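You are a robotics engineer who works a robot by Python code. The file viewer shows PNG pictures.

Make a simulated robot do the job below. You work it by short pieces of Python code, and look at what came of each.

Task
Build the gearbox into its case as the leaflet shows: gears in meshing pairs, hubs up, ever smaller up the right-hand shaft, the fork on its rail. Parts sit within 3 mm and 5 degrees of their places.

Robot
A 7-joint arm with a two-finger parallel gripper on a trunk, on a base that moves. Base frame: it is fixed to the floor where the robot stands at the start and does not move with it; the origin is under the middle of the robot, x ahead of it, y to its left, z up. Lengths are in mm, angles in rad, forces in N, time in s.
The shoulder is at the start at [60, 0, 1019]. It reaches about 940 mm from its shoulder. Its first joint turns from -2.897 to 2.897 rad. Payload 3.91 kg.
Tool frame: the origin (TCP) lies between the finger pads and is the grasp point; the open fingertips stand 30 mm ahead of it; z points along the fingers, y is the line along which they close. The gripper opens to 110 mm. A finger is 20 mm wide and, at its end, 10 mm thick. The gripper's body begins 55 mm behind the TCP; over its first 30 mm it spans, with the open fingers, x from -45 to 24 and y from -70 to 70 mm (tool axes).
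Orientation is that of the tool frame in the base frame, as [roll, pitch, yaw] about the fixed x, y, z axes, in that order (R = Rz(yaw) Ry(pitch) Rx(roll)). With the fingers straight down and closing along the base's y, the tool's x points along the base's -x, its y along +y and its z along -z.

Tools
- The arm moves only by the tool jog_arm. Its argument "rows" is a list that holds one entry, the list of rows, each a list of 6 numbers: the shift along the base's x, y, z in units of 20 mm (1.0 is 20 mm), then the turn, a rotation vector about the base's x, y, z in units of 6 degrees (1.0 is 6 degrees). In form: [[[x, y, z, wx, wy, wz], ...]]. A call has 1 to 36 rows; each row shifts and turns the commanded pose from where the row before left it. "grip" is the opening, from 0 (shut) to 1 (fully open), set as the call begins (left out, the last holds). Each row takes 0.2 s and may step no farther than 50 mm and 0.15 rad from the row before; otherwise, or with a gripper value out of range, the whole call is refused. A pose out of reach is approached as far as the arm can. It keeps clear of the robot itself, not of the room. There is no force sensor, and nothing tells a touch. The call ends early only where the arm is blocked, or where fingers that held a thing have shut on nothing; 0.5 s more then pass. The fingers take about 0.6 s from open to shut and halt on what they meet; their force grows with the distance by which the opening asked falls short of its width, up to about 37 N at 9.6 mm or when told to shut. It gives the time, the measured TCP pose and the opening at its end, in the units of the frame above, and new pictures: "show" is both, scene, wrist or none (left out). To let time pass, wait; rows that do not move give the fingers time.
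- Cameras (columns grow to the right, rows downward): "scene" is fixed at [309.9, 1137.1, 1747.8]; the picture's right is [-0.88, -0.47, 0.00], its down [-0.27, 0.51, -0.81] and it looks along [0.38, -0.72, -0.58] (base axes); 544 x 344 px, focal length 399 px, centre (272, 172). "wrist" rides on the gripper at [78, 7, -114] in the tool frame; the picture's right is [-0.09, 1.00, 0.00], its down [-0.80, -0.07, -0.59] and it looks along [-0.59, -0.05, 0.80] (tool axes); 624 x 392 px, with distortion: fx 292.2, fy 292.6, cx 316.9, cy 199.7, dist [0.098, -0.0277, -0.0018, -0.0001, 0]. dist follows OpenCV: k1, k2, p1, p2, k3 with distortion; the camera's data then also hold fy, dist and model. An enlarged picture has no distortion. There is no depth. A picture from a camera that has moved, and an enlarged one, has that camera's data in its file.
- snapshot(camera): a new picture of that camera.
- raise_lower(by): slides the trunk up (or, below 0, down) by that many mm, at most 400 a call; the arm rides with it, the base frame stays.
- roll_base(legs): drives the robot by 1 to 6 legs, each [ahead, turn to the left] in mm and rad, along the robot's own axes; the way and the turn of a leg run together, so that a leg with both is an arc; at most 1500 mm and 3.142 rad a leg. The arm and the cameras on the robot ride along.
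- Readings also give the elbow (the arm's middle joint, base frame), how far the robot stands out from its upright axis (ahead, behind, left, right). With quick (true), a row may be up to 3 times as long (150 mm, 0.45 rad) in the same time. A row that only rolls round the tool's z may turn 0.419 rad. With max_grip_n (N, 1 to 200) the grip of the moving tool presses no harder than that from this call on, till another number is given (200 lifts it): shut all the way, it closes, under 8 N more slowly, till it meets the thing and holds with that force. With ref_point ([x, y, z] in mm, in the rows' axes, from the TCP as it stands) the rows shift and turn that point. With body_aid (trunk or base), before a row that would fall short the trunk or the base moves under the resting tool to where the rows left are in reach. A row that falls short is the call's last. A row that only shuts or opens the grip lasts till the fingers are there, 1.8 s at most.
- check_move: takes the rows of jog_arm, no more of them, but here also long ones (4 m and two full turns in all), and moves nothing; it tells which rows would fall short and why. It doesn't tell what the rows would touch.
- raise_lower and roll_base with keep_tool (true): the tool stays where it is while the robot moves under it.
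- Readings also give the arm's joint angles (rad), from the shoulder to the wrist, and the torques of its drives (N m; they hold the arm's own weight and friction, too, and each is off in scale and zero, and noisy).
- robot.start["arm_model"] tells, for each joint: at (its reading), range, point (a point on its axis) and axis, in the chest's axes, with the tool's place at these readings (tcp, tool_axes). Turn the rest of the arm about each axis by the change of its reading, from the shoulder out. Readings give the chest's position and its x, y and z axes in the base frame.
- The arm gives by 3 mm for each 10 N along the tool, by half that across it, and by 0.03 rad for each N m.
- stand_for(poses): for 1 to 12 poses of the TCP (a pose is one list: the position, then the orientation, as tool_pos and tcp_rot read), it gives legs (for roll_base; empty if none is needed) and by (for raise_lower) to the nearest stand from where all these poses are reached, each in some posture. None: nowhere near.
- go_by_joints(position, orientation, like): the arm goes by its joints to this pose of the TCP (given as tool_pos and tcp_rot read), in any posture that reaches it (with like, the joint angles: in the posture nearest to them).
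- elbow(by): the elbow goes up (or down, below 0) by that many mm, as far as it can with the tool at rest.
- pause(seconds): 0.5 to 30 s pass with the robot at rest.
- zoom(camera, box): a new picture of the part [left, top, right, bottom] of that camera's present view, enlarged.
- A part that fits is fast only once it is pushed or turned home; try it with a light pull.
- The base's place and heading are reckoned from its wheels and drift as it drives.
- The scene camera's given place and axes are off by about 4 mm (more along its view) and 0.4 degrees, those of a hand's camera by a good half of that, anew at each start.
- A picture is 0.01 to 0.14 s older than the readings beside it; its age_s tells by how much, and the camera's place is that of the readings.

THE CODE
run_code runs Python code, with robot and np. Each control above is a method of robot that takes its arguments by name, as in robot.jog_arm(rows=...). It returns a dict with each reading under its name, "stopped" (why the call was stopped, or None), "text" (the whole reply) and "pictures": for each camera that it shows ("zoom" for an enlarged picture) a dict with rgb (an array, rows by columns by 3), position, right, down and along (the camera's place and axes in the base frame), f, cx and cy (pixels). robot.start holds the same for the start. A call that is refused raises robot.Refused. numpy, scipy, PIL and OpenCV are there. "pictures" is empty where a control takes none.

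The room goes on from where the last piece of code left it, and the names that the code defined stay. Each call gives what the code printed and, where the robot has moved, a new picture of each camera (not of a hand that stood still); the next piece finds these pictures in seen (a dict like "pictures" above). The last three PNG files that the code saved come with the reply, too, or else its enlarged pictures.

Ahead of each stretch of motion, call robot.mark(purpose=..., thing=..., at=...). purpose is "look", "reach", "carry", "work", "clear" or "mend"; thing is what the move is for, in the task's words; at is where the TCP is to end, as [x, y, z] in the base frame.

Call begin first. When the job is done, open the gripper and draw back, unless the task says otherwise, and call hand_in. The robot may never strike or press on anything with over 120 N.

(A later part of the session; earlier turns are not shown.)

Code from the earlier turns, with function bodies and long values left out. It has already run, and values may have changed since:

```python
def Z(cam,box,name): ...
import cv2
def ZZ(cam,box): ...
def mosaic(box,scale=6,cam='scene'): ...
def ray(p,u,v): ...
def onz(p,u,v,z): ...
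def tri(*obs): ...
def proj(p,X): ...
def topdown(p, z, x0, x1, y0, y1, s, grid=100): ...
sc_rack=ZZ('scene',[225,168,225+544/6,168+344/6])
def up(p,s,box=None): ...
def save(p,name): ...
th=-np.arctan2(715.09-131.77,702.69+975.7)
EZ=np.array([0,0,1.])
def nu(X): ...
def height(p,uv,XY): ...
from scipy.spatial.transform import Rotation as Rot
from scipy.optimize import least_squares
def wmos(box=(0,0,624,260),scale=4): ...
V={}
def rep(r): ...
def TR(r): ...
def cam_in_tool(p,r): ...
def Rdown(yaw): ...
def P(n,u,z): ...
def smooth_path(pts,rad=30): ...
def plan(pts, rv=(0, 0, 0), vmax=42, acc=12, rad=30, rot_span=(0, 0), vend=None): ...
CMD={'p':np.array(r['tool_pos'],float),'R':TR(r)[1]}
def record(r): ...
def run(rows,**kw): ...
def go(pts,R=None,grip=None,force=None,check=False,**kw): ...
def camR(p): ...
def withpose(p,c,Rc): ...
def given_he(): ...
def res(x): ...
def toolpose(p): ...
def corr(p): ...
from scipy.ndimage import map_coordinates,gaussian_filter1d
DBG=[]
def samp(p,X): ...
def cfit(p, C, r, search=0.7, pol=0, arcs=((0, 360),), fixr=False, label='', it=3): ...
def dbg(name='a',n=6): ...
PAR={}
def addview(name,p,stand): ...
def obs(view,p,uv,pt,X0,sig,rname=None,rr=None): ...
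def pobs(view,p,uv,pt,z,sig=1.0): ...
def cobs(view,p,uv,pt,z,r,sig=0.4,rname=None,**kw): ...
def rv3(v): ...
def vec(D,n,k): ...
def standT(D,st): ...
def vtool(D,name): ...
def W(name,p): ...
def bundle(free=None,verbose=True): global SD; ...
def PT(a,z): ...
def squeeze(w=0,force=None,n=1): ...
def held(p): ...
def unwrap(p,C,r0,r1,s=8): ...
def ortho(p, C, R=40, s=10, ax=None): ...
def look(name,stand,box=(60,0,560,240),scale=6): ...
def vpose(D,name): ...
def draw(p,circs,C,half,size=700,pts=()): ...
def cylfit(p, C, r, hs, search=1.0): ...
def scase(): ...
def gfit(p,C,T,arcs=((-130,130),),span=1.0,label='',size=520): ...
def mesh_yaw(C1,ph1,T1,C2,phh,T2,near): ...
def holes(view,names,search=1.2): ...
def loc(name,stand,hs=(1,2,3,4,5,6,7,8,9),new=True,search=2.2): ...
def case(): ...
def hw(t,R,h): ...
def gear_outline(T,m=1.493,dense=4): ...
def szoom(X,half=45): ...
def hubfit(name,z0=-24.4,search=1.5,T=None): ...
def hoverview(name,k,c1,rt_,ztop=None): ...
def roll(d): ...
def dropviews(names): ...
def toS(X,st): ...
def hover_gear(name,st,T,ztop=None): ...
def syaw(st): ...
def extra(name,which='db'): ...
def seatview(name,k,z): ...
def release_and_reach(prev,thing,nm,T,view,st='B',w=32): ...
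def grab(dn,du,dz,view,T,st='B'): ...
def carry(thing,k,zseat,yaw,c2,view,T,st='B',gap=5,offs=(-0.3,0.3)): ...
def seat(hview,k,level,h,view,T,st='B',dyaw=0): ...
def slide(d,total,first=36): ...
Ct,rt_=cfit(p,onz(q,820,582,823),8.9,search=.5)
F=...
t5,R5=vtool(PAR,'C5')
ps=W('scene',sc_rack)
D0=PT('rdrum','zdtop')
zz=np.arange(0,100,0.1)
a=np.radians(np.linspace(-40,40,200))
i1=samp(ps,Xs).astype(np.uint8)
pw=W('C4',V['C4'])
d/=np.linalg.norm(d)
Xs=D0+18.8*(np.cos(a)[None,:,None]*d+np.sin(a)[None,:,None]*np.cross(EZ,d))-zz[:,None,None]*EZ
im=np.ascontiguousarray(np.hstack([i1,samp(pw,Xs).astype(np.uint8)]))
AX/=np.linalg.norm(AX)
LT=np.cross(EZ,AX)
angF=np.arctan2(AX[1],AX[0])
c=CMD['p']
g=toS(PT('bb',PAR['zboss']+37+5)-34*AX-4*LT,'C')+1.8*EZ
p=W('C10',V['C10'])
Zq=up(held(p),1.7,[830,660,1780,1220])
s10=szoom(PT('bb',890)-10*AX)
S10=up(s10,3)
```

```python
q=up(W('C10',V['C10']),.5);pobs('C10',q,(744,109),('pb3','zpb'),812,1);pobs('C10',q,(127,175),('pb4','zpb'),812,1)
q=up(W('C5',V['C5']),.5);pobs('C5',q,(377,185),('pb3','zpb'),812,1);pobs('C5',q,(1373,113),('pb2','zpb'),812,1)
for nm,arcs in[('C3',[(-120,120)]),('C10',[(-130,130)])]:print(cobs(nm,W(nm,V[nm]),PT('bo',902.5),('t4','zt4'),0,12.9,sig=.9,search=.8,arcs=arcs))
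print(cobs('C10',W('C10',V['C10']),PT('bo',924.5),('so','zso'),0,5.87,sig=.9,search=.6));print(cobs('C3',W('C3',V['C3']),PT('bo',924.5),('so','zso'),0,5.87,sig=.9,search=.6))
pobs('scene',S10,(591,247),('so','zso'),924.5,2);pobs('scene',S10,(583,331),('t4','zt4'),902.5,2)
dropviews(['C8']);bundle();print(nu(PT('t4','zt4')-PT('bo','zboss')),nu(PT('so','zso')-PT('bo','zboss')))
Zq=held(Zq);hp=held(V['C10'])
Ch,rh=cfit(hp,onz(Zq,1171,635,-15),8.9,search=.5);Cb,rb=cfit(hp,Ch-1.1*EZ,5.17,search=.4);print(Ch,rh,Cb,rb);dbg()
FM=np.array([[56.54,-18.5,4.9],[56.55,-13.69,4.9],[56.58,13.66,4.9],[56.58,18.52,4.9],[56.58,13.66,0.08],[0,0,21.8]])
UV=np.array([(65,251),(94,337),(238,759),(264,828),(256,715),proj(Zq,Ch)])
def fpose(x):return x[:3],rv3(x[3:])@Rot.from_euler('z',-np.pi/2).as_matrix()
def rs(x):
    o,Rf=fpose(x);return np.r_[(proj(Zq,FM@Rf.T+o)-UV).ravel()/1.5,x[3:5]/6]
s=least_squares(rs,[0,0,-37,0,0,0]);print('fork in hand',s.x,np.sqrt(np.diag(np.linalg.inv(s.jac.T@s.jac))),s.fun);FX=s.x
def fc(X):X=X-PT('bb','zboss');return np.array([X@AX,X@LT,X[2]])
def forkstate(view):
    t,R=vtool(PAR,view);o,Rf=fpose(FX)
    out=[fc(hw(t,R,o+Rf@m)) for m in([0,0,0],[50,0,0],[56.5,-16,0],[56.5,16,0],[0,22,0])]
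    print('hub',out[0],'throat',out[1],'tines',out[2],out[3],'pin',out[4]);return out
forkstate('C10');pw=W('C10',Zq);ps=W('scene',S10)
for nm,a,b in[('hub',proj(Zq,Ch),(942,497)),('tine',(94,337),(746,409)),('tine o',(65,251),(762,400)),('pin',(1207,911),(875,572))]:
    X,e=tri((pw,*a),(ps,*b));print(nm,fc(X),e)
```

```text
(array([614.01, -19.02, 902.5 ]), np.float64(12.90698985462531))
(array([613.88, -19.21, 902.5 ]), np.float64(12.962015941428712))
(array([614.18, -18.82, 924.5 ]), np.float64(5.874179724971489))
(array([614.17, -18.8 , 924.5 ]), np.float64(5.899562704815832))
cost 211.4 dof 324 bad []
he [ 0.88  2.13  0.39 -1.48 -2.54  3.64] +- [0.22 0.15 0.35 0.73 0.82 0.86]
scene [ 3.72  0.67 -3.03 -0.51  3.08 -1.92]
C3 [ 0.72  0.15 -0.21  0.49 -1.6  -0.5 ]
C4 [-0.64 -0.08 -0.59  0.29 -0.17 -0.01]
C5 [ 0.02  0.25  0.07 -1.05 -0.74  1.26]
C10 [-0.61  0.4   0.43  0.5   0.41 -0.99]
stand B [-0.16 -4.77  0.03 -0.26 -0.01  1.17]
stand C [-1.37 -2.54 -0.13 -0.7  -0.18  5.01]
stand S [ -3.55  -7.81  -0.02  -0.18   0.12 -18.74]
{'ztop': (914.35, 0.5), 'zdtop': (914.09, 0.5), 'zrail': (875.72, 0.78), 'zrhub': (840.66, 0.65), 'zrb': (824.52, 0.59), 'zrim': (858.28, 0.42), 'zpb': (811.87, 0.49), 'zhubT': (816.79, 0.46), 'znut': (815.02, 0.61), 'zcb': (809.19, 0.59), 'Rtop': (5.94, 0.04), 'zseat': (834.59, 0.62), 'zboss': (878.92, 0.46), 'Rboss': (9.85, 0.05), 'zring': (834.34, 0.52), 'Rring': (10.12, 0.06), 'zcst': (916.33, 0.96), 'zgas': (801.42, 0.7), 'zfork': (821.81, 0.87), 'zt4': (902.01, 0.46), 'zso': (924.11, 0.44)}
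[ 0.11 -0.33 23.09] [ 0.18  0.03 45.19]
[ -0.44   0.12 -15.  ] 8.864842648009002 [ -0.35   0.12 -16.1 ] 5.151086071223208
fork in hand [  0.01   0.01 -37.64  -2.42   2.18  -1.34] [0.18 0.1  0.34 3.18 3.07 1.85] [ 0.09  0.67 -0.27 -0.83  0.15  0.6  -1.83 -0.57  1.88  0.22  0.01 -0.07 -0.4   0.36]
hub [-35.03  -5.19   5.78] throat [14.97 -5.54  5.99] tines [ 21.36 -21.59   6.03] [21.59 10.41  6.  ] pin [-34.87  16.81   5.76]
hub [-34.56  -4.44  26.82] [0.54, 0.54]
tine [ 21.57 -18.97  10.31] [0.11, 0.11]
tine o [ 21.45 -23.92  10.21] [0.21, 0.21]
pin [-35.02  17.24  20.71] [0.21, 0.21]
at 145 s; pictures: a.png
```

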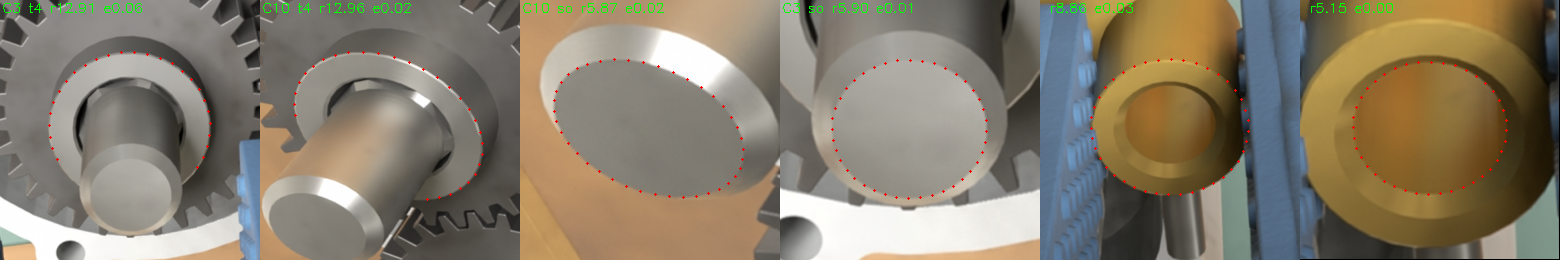

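```python
FX=FX+np.array([0.2,0,-0.4,0,0,0]);o=forkstate('C10')
c=CMD['p'];d=4*AX+4.4*LT-5.0*EZ
r=go([c+d],Rot.from_euler('z',0.004).as_matrix()@CMD['R'],acc=4,vmax=5)
def floc(view):
    loc(view,'C',search=2.5);p=W(view,V[view])
    bundle(free=lambda k:k.startswith('v'+view+'#'),verbose=False)
    t,R=vtool(PAR,view);o,Rf=fpose(FX);pts=[hw(t,R,o+Rf@m) for m in FM];out=forkstate(view)
    print('shaft top',fc(cfit(p,PT('so','zso'),5.87,search=.9)[0]));DBG.clear()
    save(np.hstack([draw(p,[],PT('bb',885)+5*AX,60,850,pts),draw(szoom(PT('bb',890)),[],PT('bb',890),50,850,pts)]),'a');return out
o=floc('C11')
```

```text
hub [-35.02  -4.98   5.38] throat [14.97 -5.34  5.59] tines [ 21.36 -21.39   5.63] [21.59 10.61  5.6 ] pin [-34.87  17.01   5.36]
t 146.3 stopped None pos [540.1  11.5 919.1] nu [506.39 188.17 919.1 ] rot [3.14, 0.003, -1.92] w 16.8
  q [1.564, 0.169, -0.072, 2.358, 0.023, 0.614, -1.649] tau [0.08, -10.26, 0.06, -5.02, 0.05, 0.14, -0.01]
  rows 3 ["joints allow a turn about the tool's z of: [5.76, -1.396]"] trunk [-464.0, 146.0]
  read-cmd [-0.4  -0.62  0.93] rot mrad [3.36 0.46 4.21] cam in cmd [  77.7     7.15 -112.83] cam in read [  76.61    7.49 -112.12]
cost 219.1 dof 601 bad []
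cost 219.1 dof 601 bad []
C11 [4, 5, 6, 7] tool [505.55 184.78 917.31] axis [0.5  1.33] tool-cmd [-1.01 -4.11 -0.85] d [-0.58 -0.9   0.45 -0.65 -0.05 -1.11]
cost 219.1 dof 601 bad []
hub [-30.85  -0.3    0.36] throat [19.15 -0.2   0.5 ] tines [ 25.68 -16.18   0.53] [25.62 15.82  0.51] pin [-30.9   21.7    0.34]
shaft top [50.18  0.05 45.19]
at 146 s; pictures: scene, wrist, a.png
```

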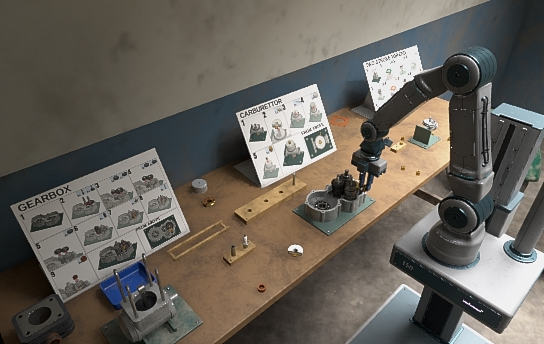

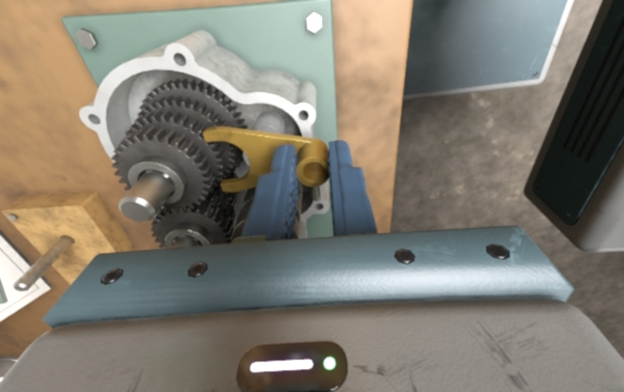

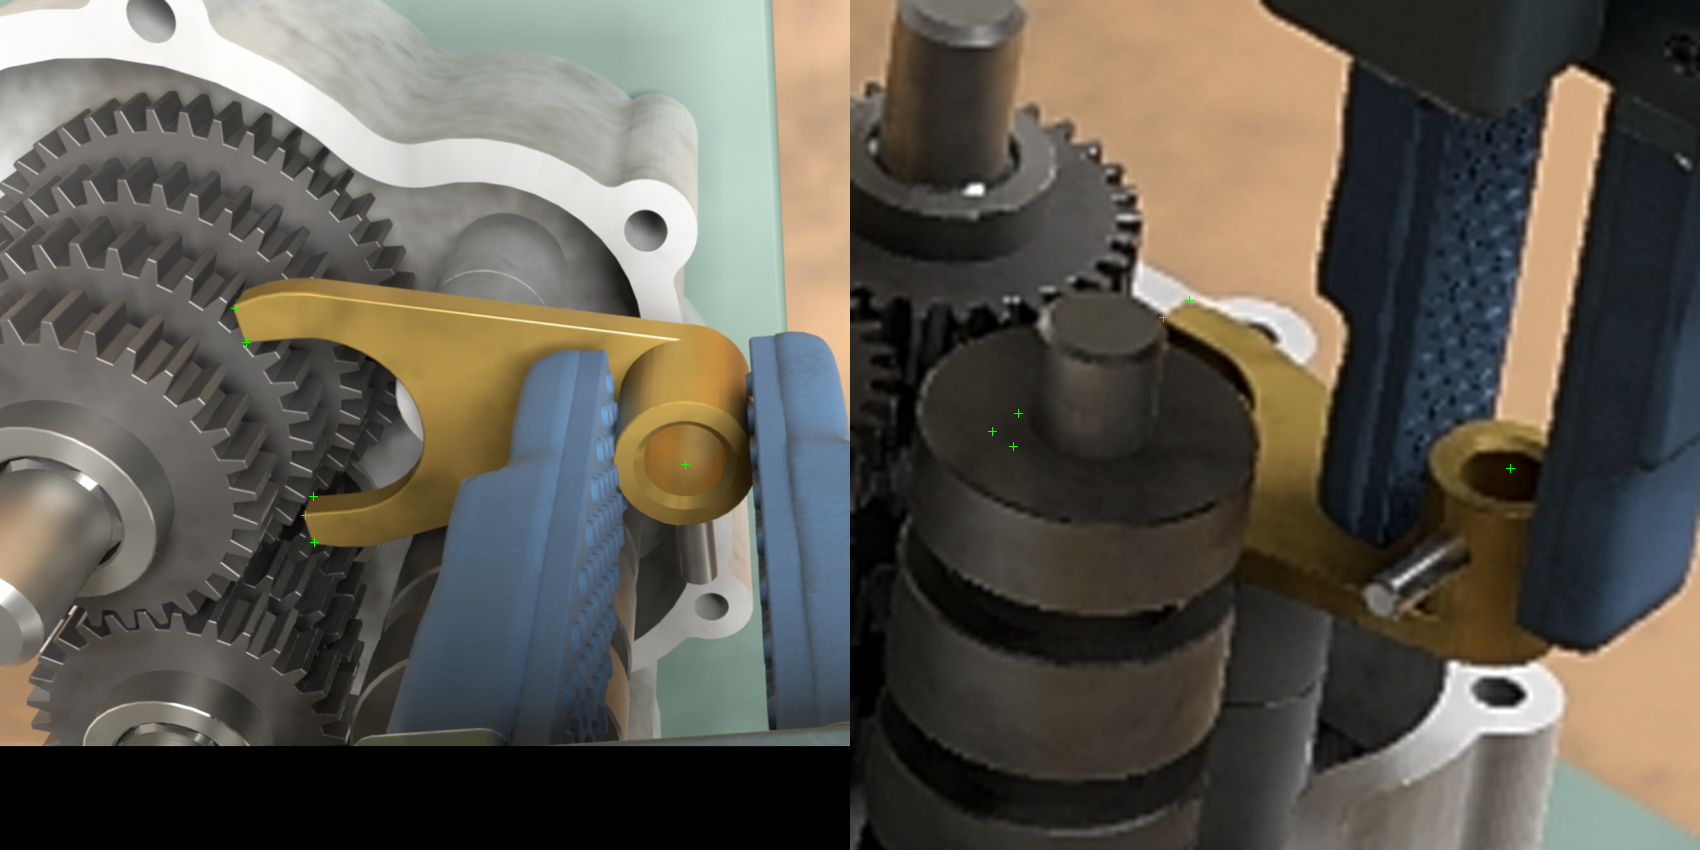

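```python
dropviews(['C11'])
r=go([CMD['p']+17*AX+0.1*LT-0.1*EZ],acc=4,vmax=6)
o=floc('C12')
```

```text
t 147.5 stopped None pos [556.2   5.6 918. ] nu [523.54 187.88 918.  ] rot [3.141, 0.002, -1.922] w 16.8
  q [1.56, 0.204, -0.072, 2.307, 0.028, 0.63, -1.648] tau [0.19, -10.8, -0.31, -4.46, -0.09, 0.03, -0.02]
  rows 5 ["joints allow a turn about the tool's z of: [5.76, -1.92]"] trunk [-464.0, 146.0]
  read-cmd [-0.29 -0.75 -0.07] rot mrad [ 2.08 -0.13  2.2 ] cam in cmd [  77.42    6.6  -113.33] cam in read [  76.37    6.83 -113.55]
cost 220.1 dof 599 bad []
cost 219.9 dof 599 bad []
C12 [5, 6, 7] tool [522.57 185.21 916.98] axis [0.06 0.79] tool-cmd [-0.99 -3.48 -1.09] d [-0.97 -0.36 -0.23  0.09  0.84 -2.24]
cost 219.9 dof 599 bad []
hub [-13.86   0.4    0.02] throat [36.14  0.49  0.14] tines [ 42.67 -15.5    0.18] [42.61 16.5   0.14] pin [-13.9   22.4   -0.01]
shaft top [50.22  0.15 45.19]
at 148 s; pictures: scene, wrist, a.png
```

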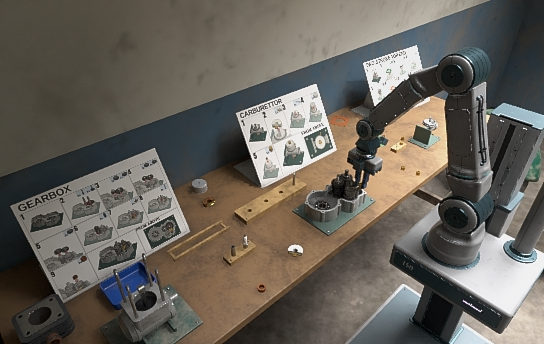

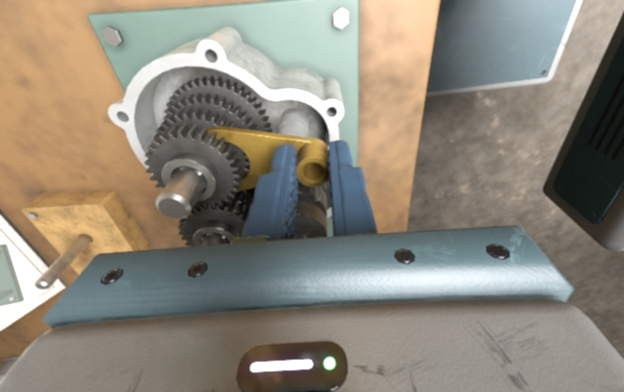

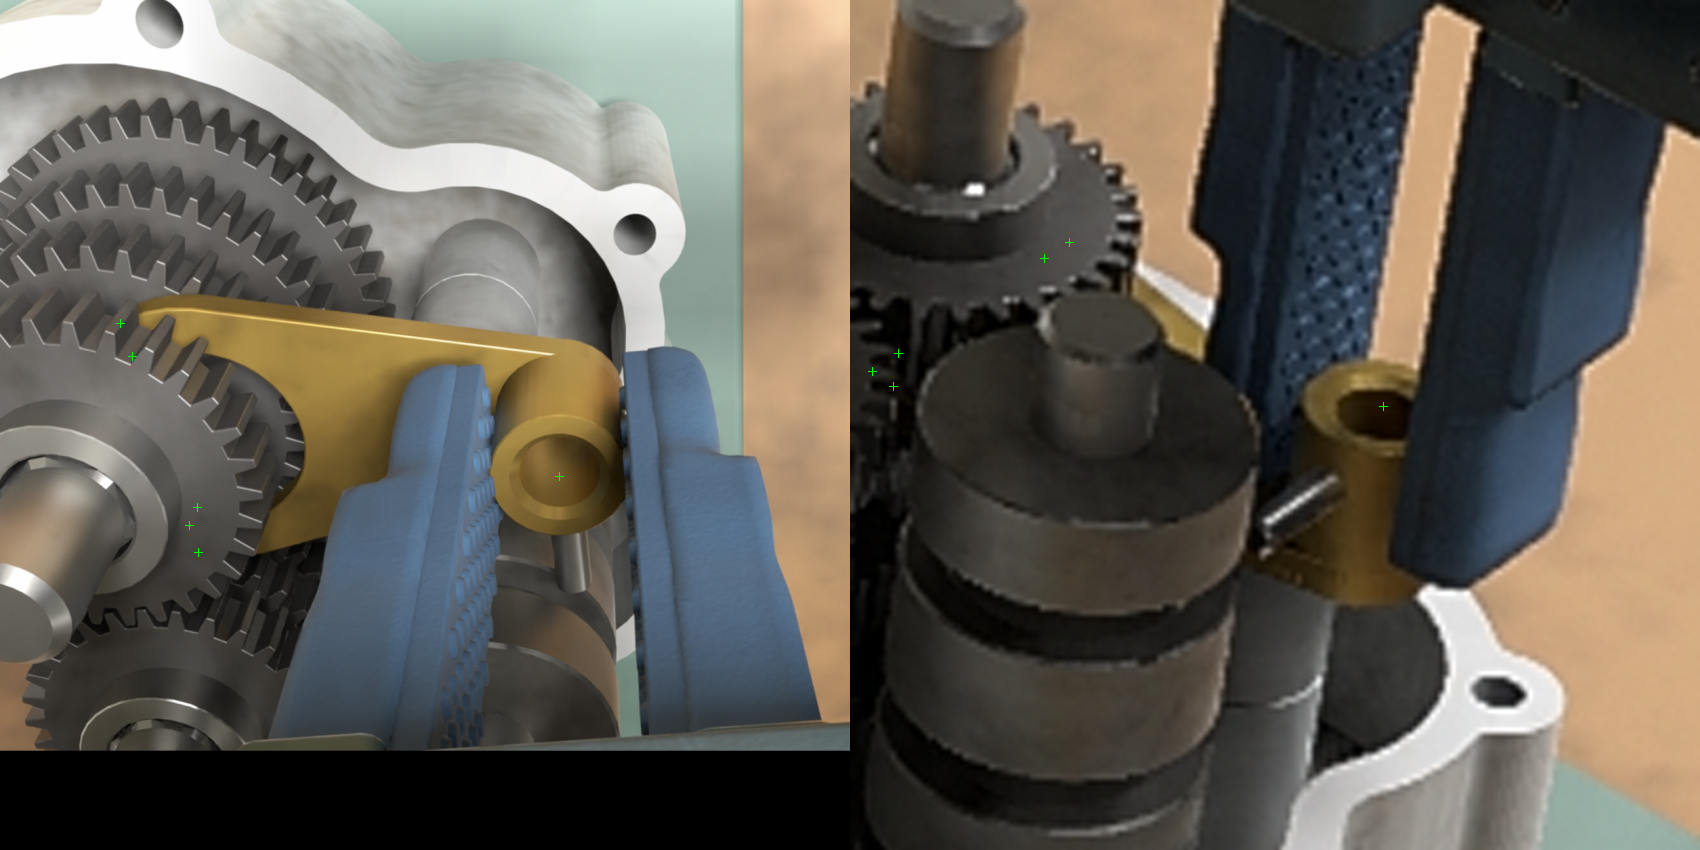

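```python
dropviews(['C12'])
r=go([CMD['p']+13.85*AX-0.3*LT+0.1*EZ],acc=3,vmax=5)
o=floc('C13')
p=W('C13',V['C13']);print(fc(cfit(p,PT('bb',PAR['zboss']+21.8),8.9,search=.8)[0]),cfit(held(p),Ch,8.9,search=.5));DBG.clear()
```

```text
t 148.9 stopped None pos [568.8   1.4 917.5] nu [536.82 188.05 917.5 ] rot [3.141, 0.002, -1.922] w 16.8
  q [1.56, 0.232, -0.072, 2.265, 0.03, 0.644, -1.649] tau [0.1, -11.14, 0.1, -5.31, 0.01, 0.03, 0.0]
  rows 5 ["joints allow a turn about the tool's z of: [5.76, -1.92]"] trunk [-464.0, 146.0]
  read-cmd [-0.59  0.11 -0.67] rot mrad [ 2.08 -0.13  2.2 ] cam in cmd [  77.43    6.49 -112.63] cam in read [  77.08    6.14 -113.45]
cost 222.8 dof 599 bad []
cost 222.7 dof 599 bad []
C13 [5, 6, 7] tool [536.3  184.74 916.86] axis [0.88 0.9 ] tool-cmd [-1.11 -3.4  -1.31] d [-1.38 -0.21  0.23 -0.04  0.82 -1.18]
cost 222.7 dof 599 bad []
hub [-0.09  0.19 -0.1 ] throat [49.91  0.25  0.06] tines [ 56.43 -15.74   0.11] [56.39 16.26  0.07] pin [-0.12 22.19 -0.13]
shaft top [50.13  0.11 45.19]
[-0.14  0.22 21.8 ] (array([ -0.42,   0.12, -15.  ]), np.float64(8.88206188246182))
at 149 s; pictures: scene, wrist, a.png
```

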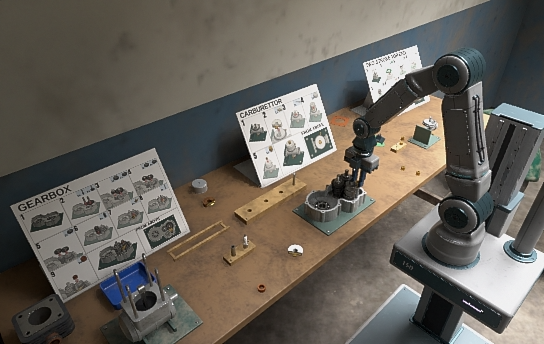

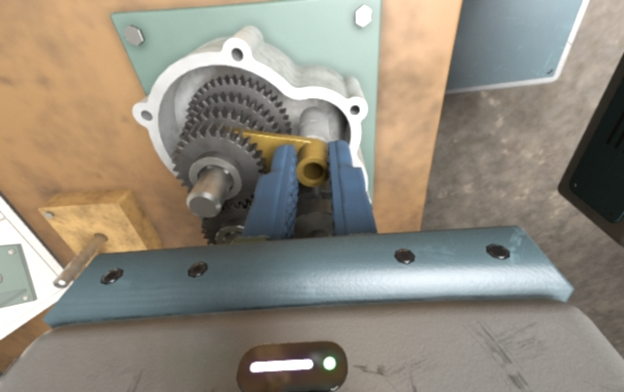

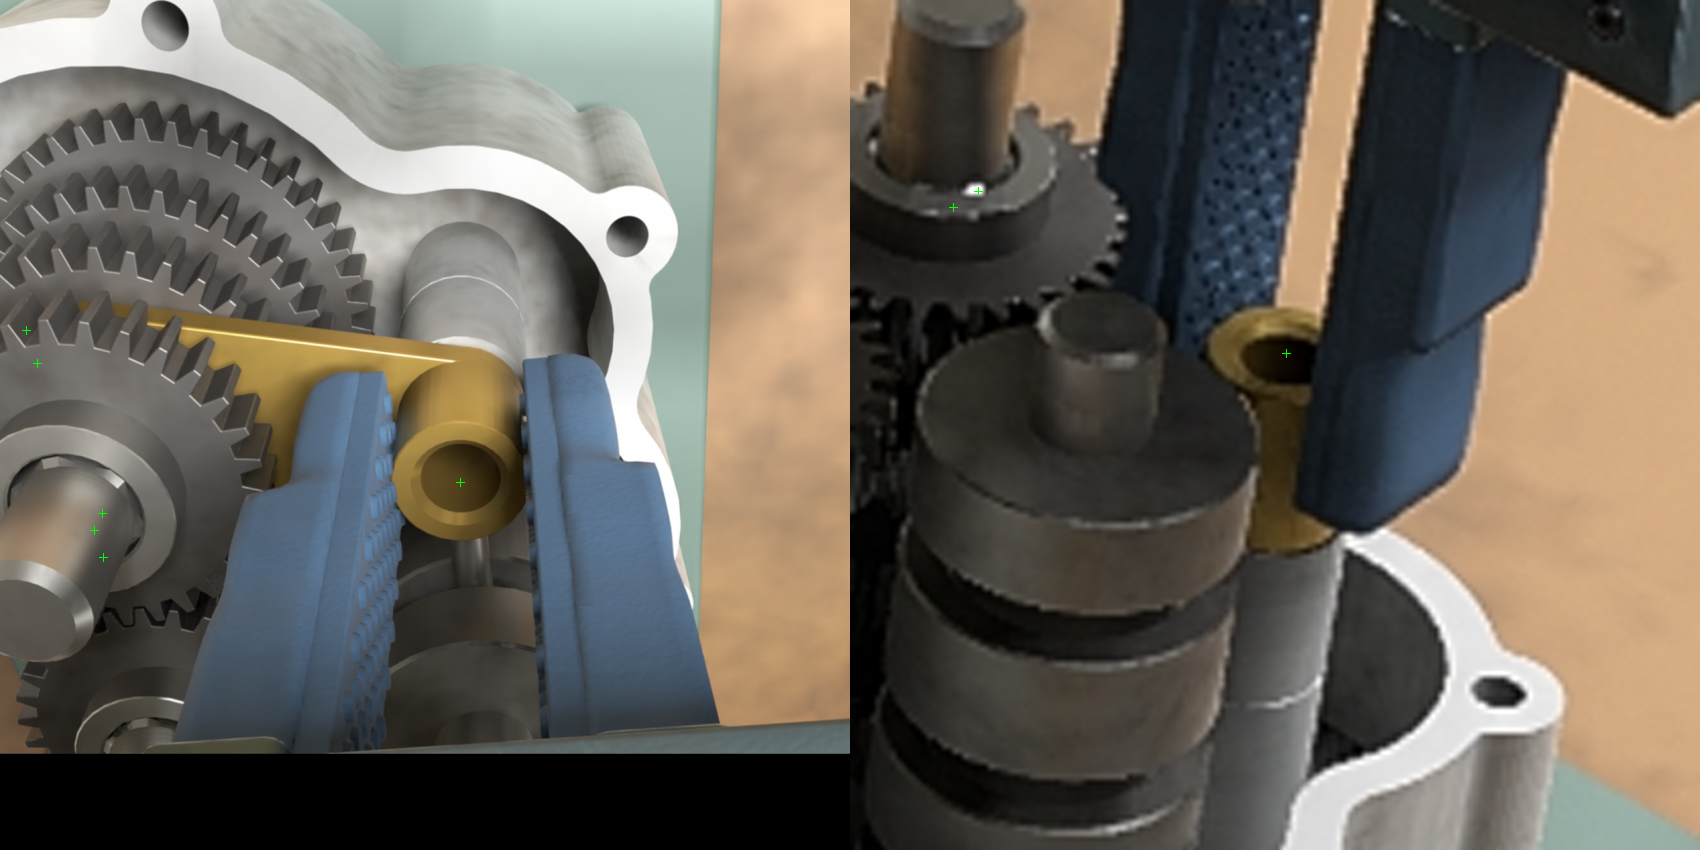

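```python
dropviews(['C13'])
c=CMD['p'];robot.mark(purpose='clear',thing='fork',at=(c+60*EZ).round().tolist())
squeeze(24)
t,R=loc('C14','C');p=W('C14',V['C14']);print('fork hub',fc(cfit(p,PT('bb',PAR['zboss']+21.8),8.9,search=.8)[0]));DBG.clear();dropviews(['C14'])
print(nu(PT('rrail','zrail')))
g=toS(PT('rrail',PAR['zrail']+30+8),'C')+1.5*EZ
robot.mark(purpose='reach',thing='rail',at=(g-26*EZ).round().tolist())
r=go([c+66*EZ,np.r_[g[:2],975],g],rad=[20,45],acc=11)
p=look('C15','C',box=(130,20,470,230));hp=held(p)
a_,rr=cfit(hp,[0,0,-38],3.5,search=1.5);print(a_,rr);dbg('b');save(up(p,.6),'a')
```

```text
t 149.5 stopped None pos [568.9   1.4 917.4] nu [536.91 188.08 917.4 ] rot [3.141, 0.002, -1.922] w 23.8
  q [1.56, 0.232, -0.072, 2.265, 0.03, 0.644, -1.649] tau [-0.1, -11.26, 0.2, -4.89, 0.03, -0.06, -0.01]
  rows 1 ["joints allow a turn about the tool's z of: [5.76, -1.92]"] trunk [-464.0, 146.0]
  read-cmd [-0.49  0.11 -0.77] rot mrad [ 2.08 -0.13  2.2 ] cam in cmd [  77.48    6.36 -112.63] cam in read [  77.18    6.11 -113.55]
cost 221.7 dof 599 bad []
cost 221.7 dof 599 bad []
C14 [5, 6, 7] tool [536.46 184.74 916.81] axis [0.86 0.92] tool-cmd [-0.94 -3.4  -1.36] d [-1.32 -0.17  0.18  0.01  0.85 -1.15]
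fork hub [ 0.21  0.24 21.8 ]
[748.38 283.46 875.72]
t 152.3 stopped None pos [802.1  23.9 914.7] nu [749.8  285.89 914.7 ] rot [3.141, 0.002, -1.922] w 23.8
  q [1.436, 0.693, 0.007, 1.485, -0.003, 0.963, -1.424] tau [-0.19, -20.71, 0.57, -6.38, -0.01, 0.04, -0.06]
  rows 12 ["joints allow a turn about the tool's z of: [5.061, -2.269]"] trunk [-464.0, 146.0]
  read-cmd [ 0.63  0.38 -0.63] rot mrad [ 2.08 -0.13  2.2 ] cam in cmd [  76.96    6.01 -113.27] cam in read [  77.29    6.71 -114.05]
[  1.25   0.26 -38.  ] 3.905160623741909
at 152 s; pictures: scene, wrist, b.png, a.png
```

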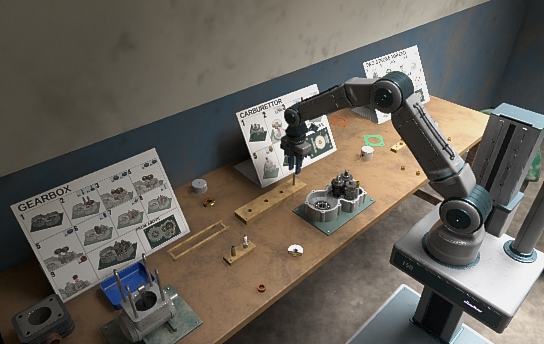

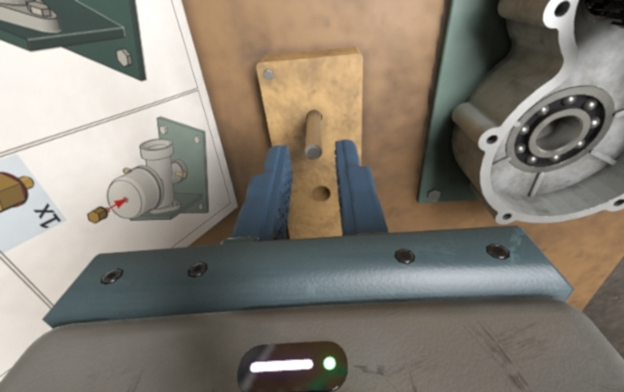

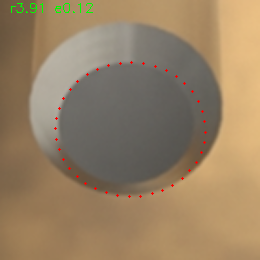

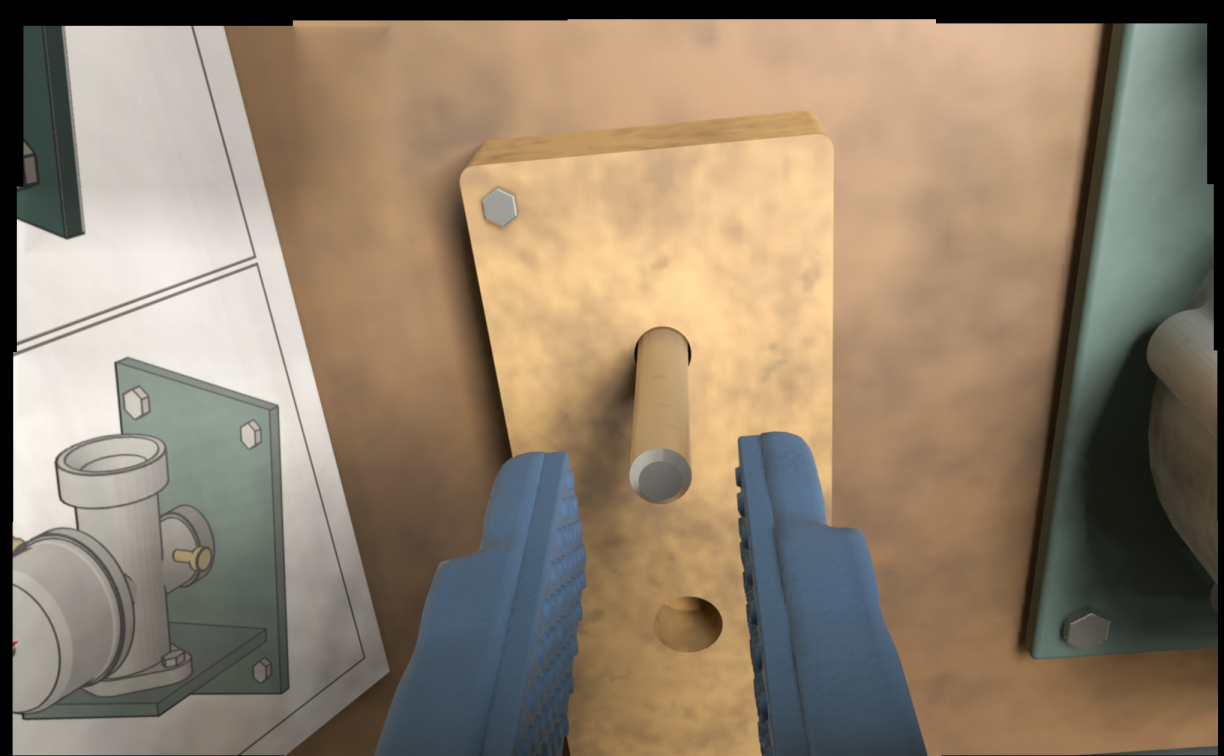

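```python
q=up(p,.6);pobs('C15',q,(660,481),('rrail','zrail'),876,1);pobs('C15',q,(499,208),('rb2','zrb'),824,1);pobs('C15',q,(1087,631),('pb1','zpb'),812,1.2);bundle(verbose=False)
t,R=vtool(PAR,'C15');d=PT('rrail',PAR['zrail']+12.5)-t;print(nu(d))
g=CMD['p']+d;go([g+14*EZ,g],rad=6,acc=8);r=squeeze()
look('C16','C',box=(200,60,430,230));a_,rr=cfit(held(V['C16']),[0,0,-12.5],3.45,search=.5);print(a_,rr);dropviews(['C16'])
assert 8<r['width']<10.6
robot.mark(purpose='carry',thing='rail',at=toS(PT('bb',938),'C').round().tolist())
c=CMD['p'];g=toS(PT('bb',994),'C')+1.2*EZ
r=go([np.r_[c[:2],1022],np.r_[g[:2],1024],g],rad=[75,18],acc=10)
t,R=loc('C17','C');p=W('C17',V['C17'])
a_,rr=cfit(held(p),[0,0,-12.5],3.45,search=.5);print(a_,rr)
FHW=cfit(p,PT('bb',PAR['zboss']+21.8),8.9,search=.7,arcs=[(-130,130)])[0];print('fork hub',fc(FHW));dbg('b')
s17=szoom(PT('bb',925));cir=[(hw(t,R,a_-z*EZ),4.9) for z in(1.5,35,69)]+[(FHW,8.9),(FHW,6.4)]
save(np.hstack([draw(p,cir,PT('bb',930),30,850),draw(s17,cir,PT('bb',935),45,850)]),'a')
```

```text
cost 222.1 dof 330 bad []
[ -0.07   0.49 -24.99]
t 153.4 stopped None pos [800.3  23.2 889.2] nu [748.33 284.64 889.2 ] rot [3.141, 0.002, -1.922] w 23.8
  q [1.436, 0.726, 0.007, 1.506, -0.003, 0.909, -1.424] tau [-0.38, -21.14, -0.07, -6.08, -0.06, -0.03, 0.01]
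  rows 4 ["joints allow a turn about the tool's z of: [5.061, -2.269]"] trunk [-464.0, 146.0]
  read-cmd [-1.27 -0.81 -1.14] rot mrad [ 2.08 -0.13  2.2 ] cam in cmd [  79.02    7.59 -111.76] cam in read [  77.58    6.92 -113.05]
t 154.0 stopped None pos [800.6  23.1 889.6] nu [748.65 284.65 889.6 ] rot [3.141, 0.002, -1.922] w 8.3
  q [1.436, 0.724, 0.007, 1.504, -0.003, 0.911, -1.424] tau [-0.23, -21.09, 0.02, -5.93, -0.03, 0.0, 0.04]
  rows 1 ["joints allow a turn about the tool's z of: [5.061, -2.269]"] trunk [-464.0, 146.0]
  read-cmd [-0.97 -0.91 -0.74] rot mrad [ 2.08 -0.13  2.2 ] cam in cmd [  78.95    7.4  -112.16] cam in read [  77.52    7.05 -113.05]
[  0.52   0.2  -12.5 ] 3.8828991875165064
t 157.0 stopped None pos [568.1  -1.1 995.8] nu [536.98 185.46 995.8 ] rot [3.141, 0.002, -1.922] w 8.3
  q [1.552, 0.087, -0.08, 2.175, 0.01, 0.88, -1.635] tau [-0.04, -8.93, -0.27, -5.76, -0.04, 0.02, 0.03]
  rows 13 ["joints allow a turn about the tool's z of: [4.712, -1.396]"] trunk [-464.0, 146.0]
  read-cmd [-0.79 -2.15  0.36] rot mrad [ 2.08 -0.13  2.2 ] cam in cmd [  77.76    6.37 -114.36] cam in read [  75.23    6.61 -114.15]
cost 234.2 dof 617 bad []
cost 234.1 dof 617 bad []
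C17 [4, 5, 6, 7, 8, 9] tool [536.37 183.32 995.24] axis [-0.45 -0.63] tool-cmd [-0.65 -4.43 -0.2 ] d [-0.89 -0.93 -0.17 -0.22  0.34 -1.81]
[  0.55   0.17 -12.5 ] 3.8785340255577316
fork hub [ 0.28  0.56 21.8 ]
at 157 s; pictures: scene, wrist, b.png, a.png
```

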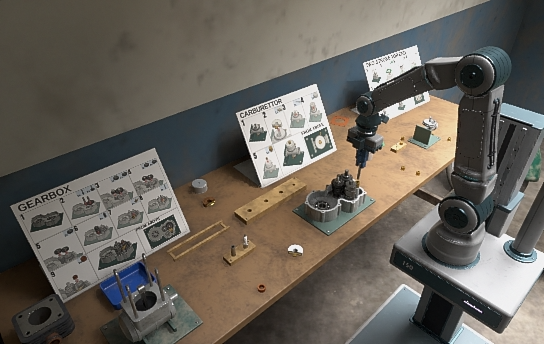

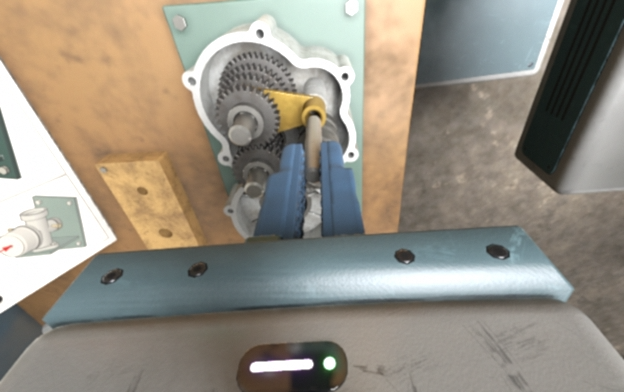

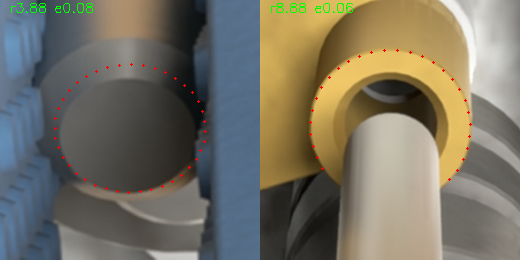

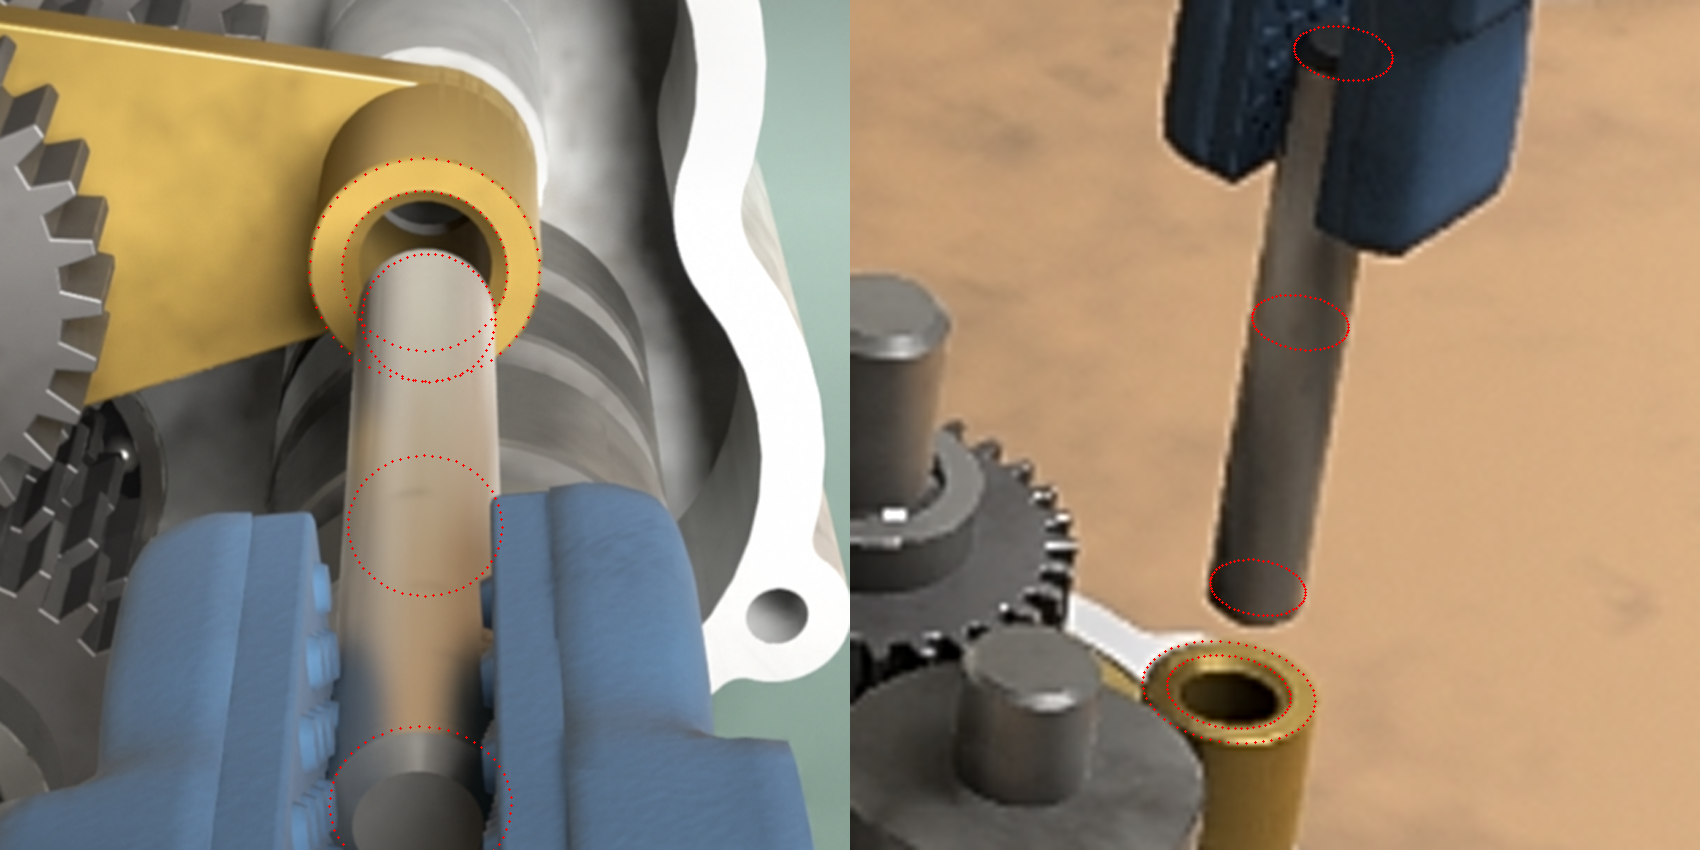

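```python
for nm in['A10','A5','B3']:
    p=W(nm,V[nm]);B=PT('bb','zboss');d=B-p['position'];a0=np.arctan2(d[1],d[0]);a=a0+np.radians(np.linspace(-30,30,21));zz=np.arange(10,36,.1)
    rb=cfit(p,B-1.1*EZ,5.1,search=.4,pol=1,arcs=[(70,290)])[1]
    I=samp(p,B+rb*np.stack([np.cos(a),np.sin(a),0*a],1)[None]-zz[:,None,None]*EZ).mean(2);g_=np.abs(gaussian_filter1d(I,3,axis=0,order=1)).mean(1);m=zz<(30 if nm!='A5' else 25.5);print(nm,rb,zz[m][g_[m].argmax()])
DBG.clear()
t,R=vtool(PAR,'C17');tip=[0.55,0,-84.5];e=fc(hw(t,R,tip));print(e)
c=CMD['p']+(0.1-e[0])*AX+(0.15-e[1])*LT
r=go([c-4*EZ,c-20*EZ],rad=3,acc=4,vmax=7)
t,R=loc('C18','C');p=W('C18',V['C18']);print('tip',fc(hw(t,R,tip)),'fork hub',fc(cfit(p,PT('bb',PAR['zboss']+21.8),8.9,search=.7,arcs=[(-130,130)])[0]));DBG.clear()
seatview('C18','bb',905)
```

```text
A10 5.139848638851992 21.59999999999996
A5 5.135036536941036 21.999999999999957
B3 5.145369360409221 21.59999999999996
[-0.08 -0.97 31.95]
t 158.4 stopped None pos [569.4   1.5 974.5] nu [537.35 188.34 974.5 ] rot [3.141, 0.002, -1.922] w 8.3
  q [1.546, 0.122, -0.082, 2.203, 0.016, 0.817, -1.632] tau [-0.48, -9.79, 0.23, -6.49, 0.05, -0.07, 0.04]
  rows 5 ["joints allow a turn about the tool's z of: [4.712, -1.396]"] trunk [-464.0, 146.0]
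  read-cmd [-0.05 -0.53 -0.94] rot mrad [ 2.08 -0.13  2.2 ] cam in cmd [  77.71    5.71 -112.66] cam in read [  76.95    6.08 -113.75]
cost 242.7 dof 635 bad []
cost 242.7 dof 635 bad []
C18 [4, 5, 6, 7, 8, 9] tool [536.85 185.28 974.31] axis [-0.96  2.12] tool-cmd [-0.37 -3.58 -1.13] d [-1.05 -0.32  0.4  -0.32  0.01 -0.74]
tip [ 0.31  1.23 11.02] fork hub [ 0.43  1.34 21.8 ]
at 158 s; pictures: scene, wrist, a.png
```

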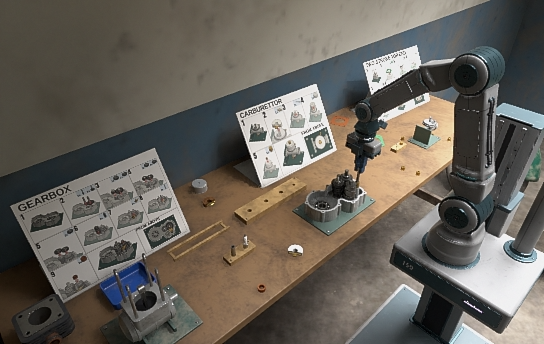

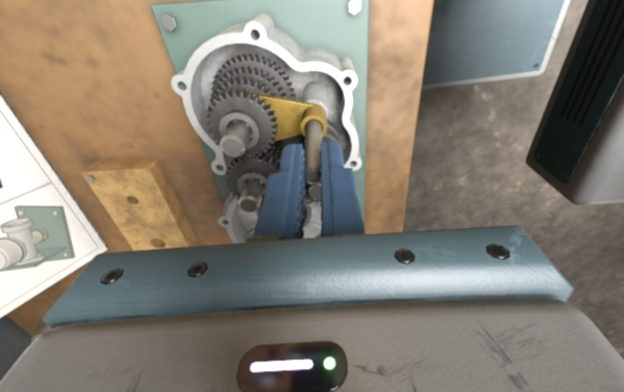

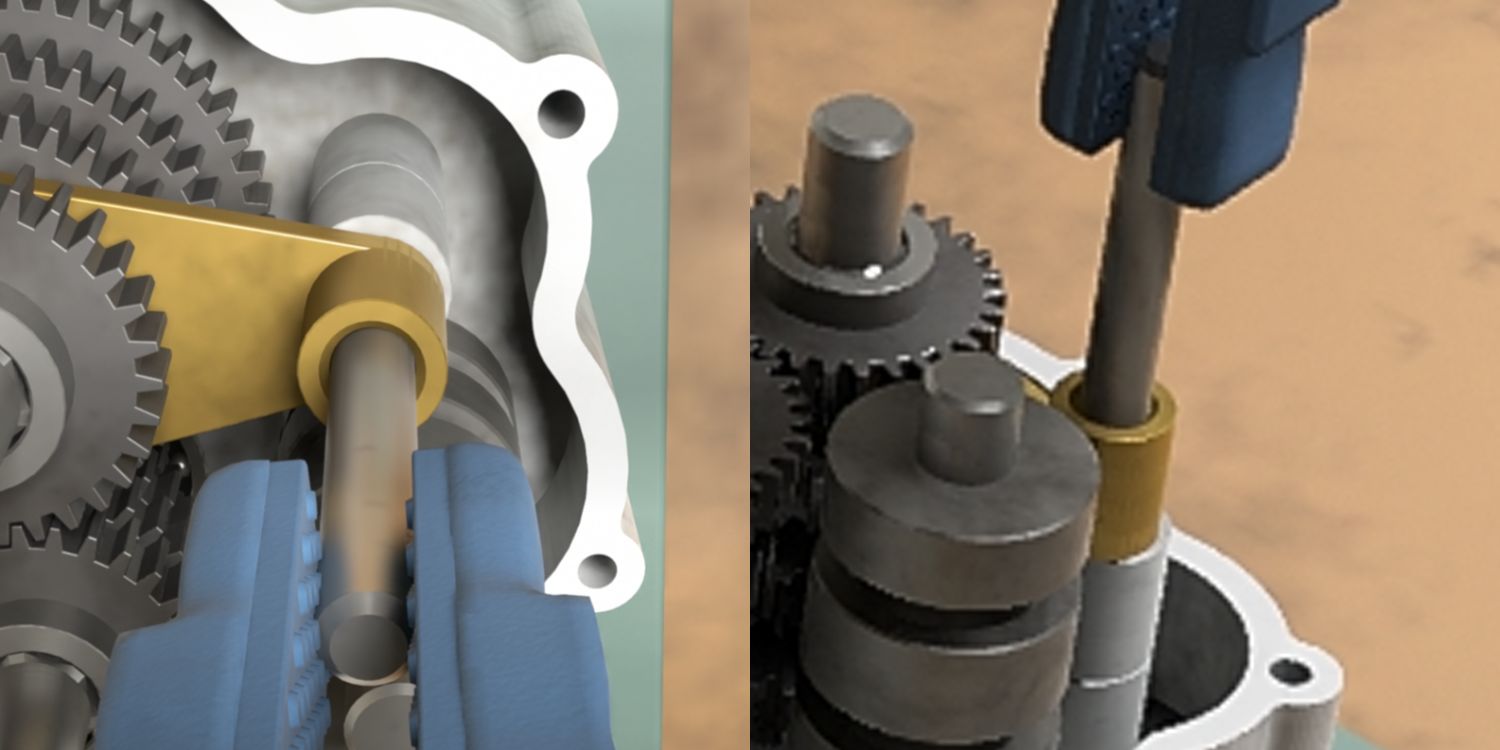

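```python
dropviews(['C18'])
c=CMD['p']-0.25*AX-0.95*LT
r=go([c-5*EZ,c-18*EZ],rad=3,acc=4,vmax=7)
if r['tool_pos'][2]-CMD['p'][2]<2.2 and not r['stopped']:r=go([c-35*EZ],acc=4,vmax=7)
t,R=loc('C19','C');p=W('C19',V['C19']);print('tip',fc(hw(t,R,tip)),'fork hub',fc(cfit(p,PT('bb',PAR['zboss']+21.8),8.9,search=.7,arcs=[(-90,90)])[0]),cfit(held(p),[0.5,0.2,-12.5],3.88,search=.4));dbg('b')
seatview('C19','bb',900)
```

```text
t 159.8 stopped None pos [569.1   0.9 956.1] nu [537.26 187.68 956.1 ] rot [-3.138, 0.001, -1.924] w 8.3
  q [1.546, 0.152, -0.086, 2.231, 0.019, 0.756, -1.639] tau [-0.81, -10.67, 0.01, -4.62, -0.02, 0.39, 0.05]
  rows 5 ["joints allow a turn about the tool's z of: [5.76, -1.396]"] trunk [-464.0, 146.0]
  read-cmd [ 0.21 -0.33 -1.34] rot mrad [-0.3  -3.72  0.2 ] cam in cmd [  78.77    8.02 -111.66] cam in read [  78.42    7.94 -113.11]
t 161.1 stopped None pos [567.8   1.1 941. ] nu [535.97 187.44 941.  ] rot [-3.14, 0.001, -1.924] w 8.3
  q [1.545, 0.183, -0.087, 2.246, 0.024, 0.712, -1.644] tau [-1.13, -9.32, 0.26, -2.99, 0.2, 0.34, 0.06]
  rows 5 ["joints allow a turn about the tool's z of: [5.76, -1.396]"] trunk [-464.0, 146.0]
  read-cmd [-1.09 -0.13  0.56] rot mrad [ 0.39 -1.84  0.2 ] cam in cmd [  79.31    7.18 -114.26] cam in read [  78.7     6.04 -113.79]
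cost 244.1 dof 631 bad []
cost 244.1 dof 631 bad []
C19 [5, 6, 7, 8] tool [536.2  184.22 940.77] axis [1.91 0.57] tool-cmd [-0.76 -3.69  0.33] d [ 0.36  1.13  0.48  1.11 -0.55 -1.18]
tip [ -0.08   0.03 -22.52] fork hub [-0.04 -0.05 21.8 ] (array([  0.93,   0.49, -12.5 ]), np.float64(3.986270331998326))
at 161 s; pictures: scene, wrist, b.png, a.png
```

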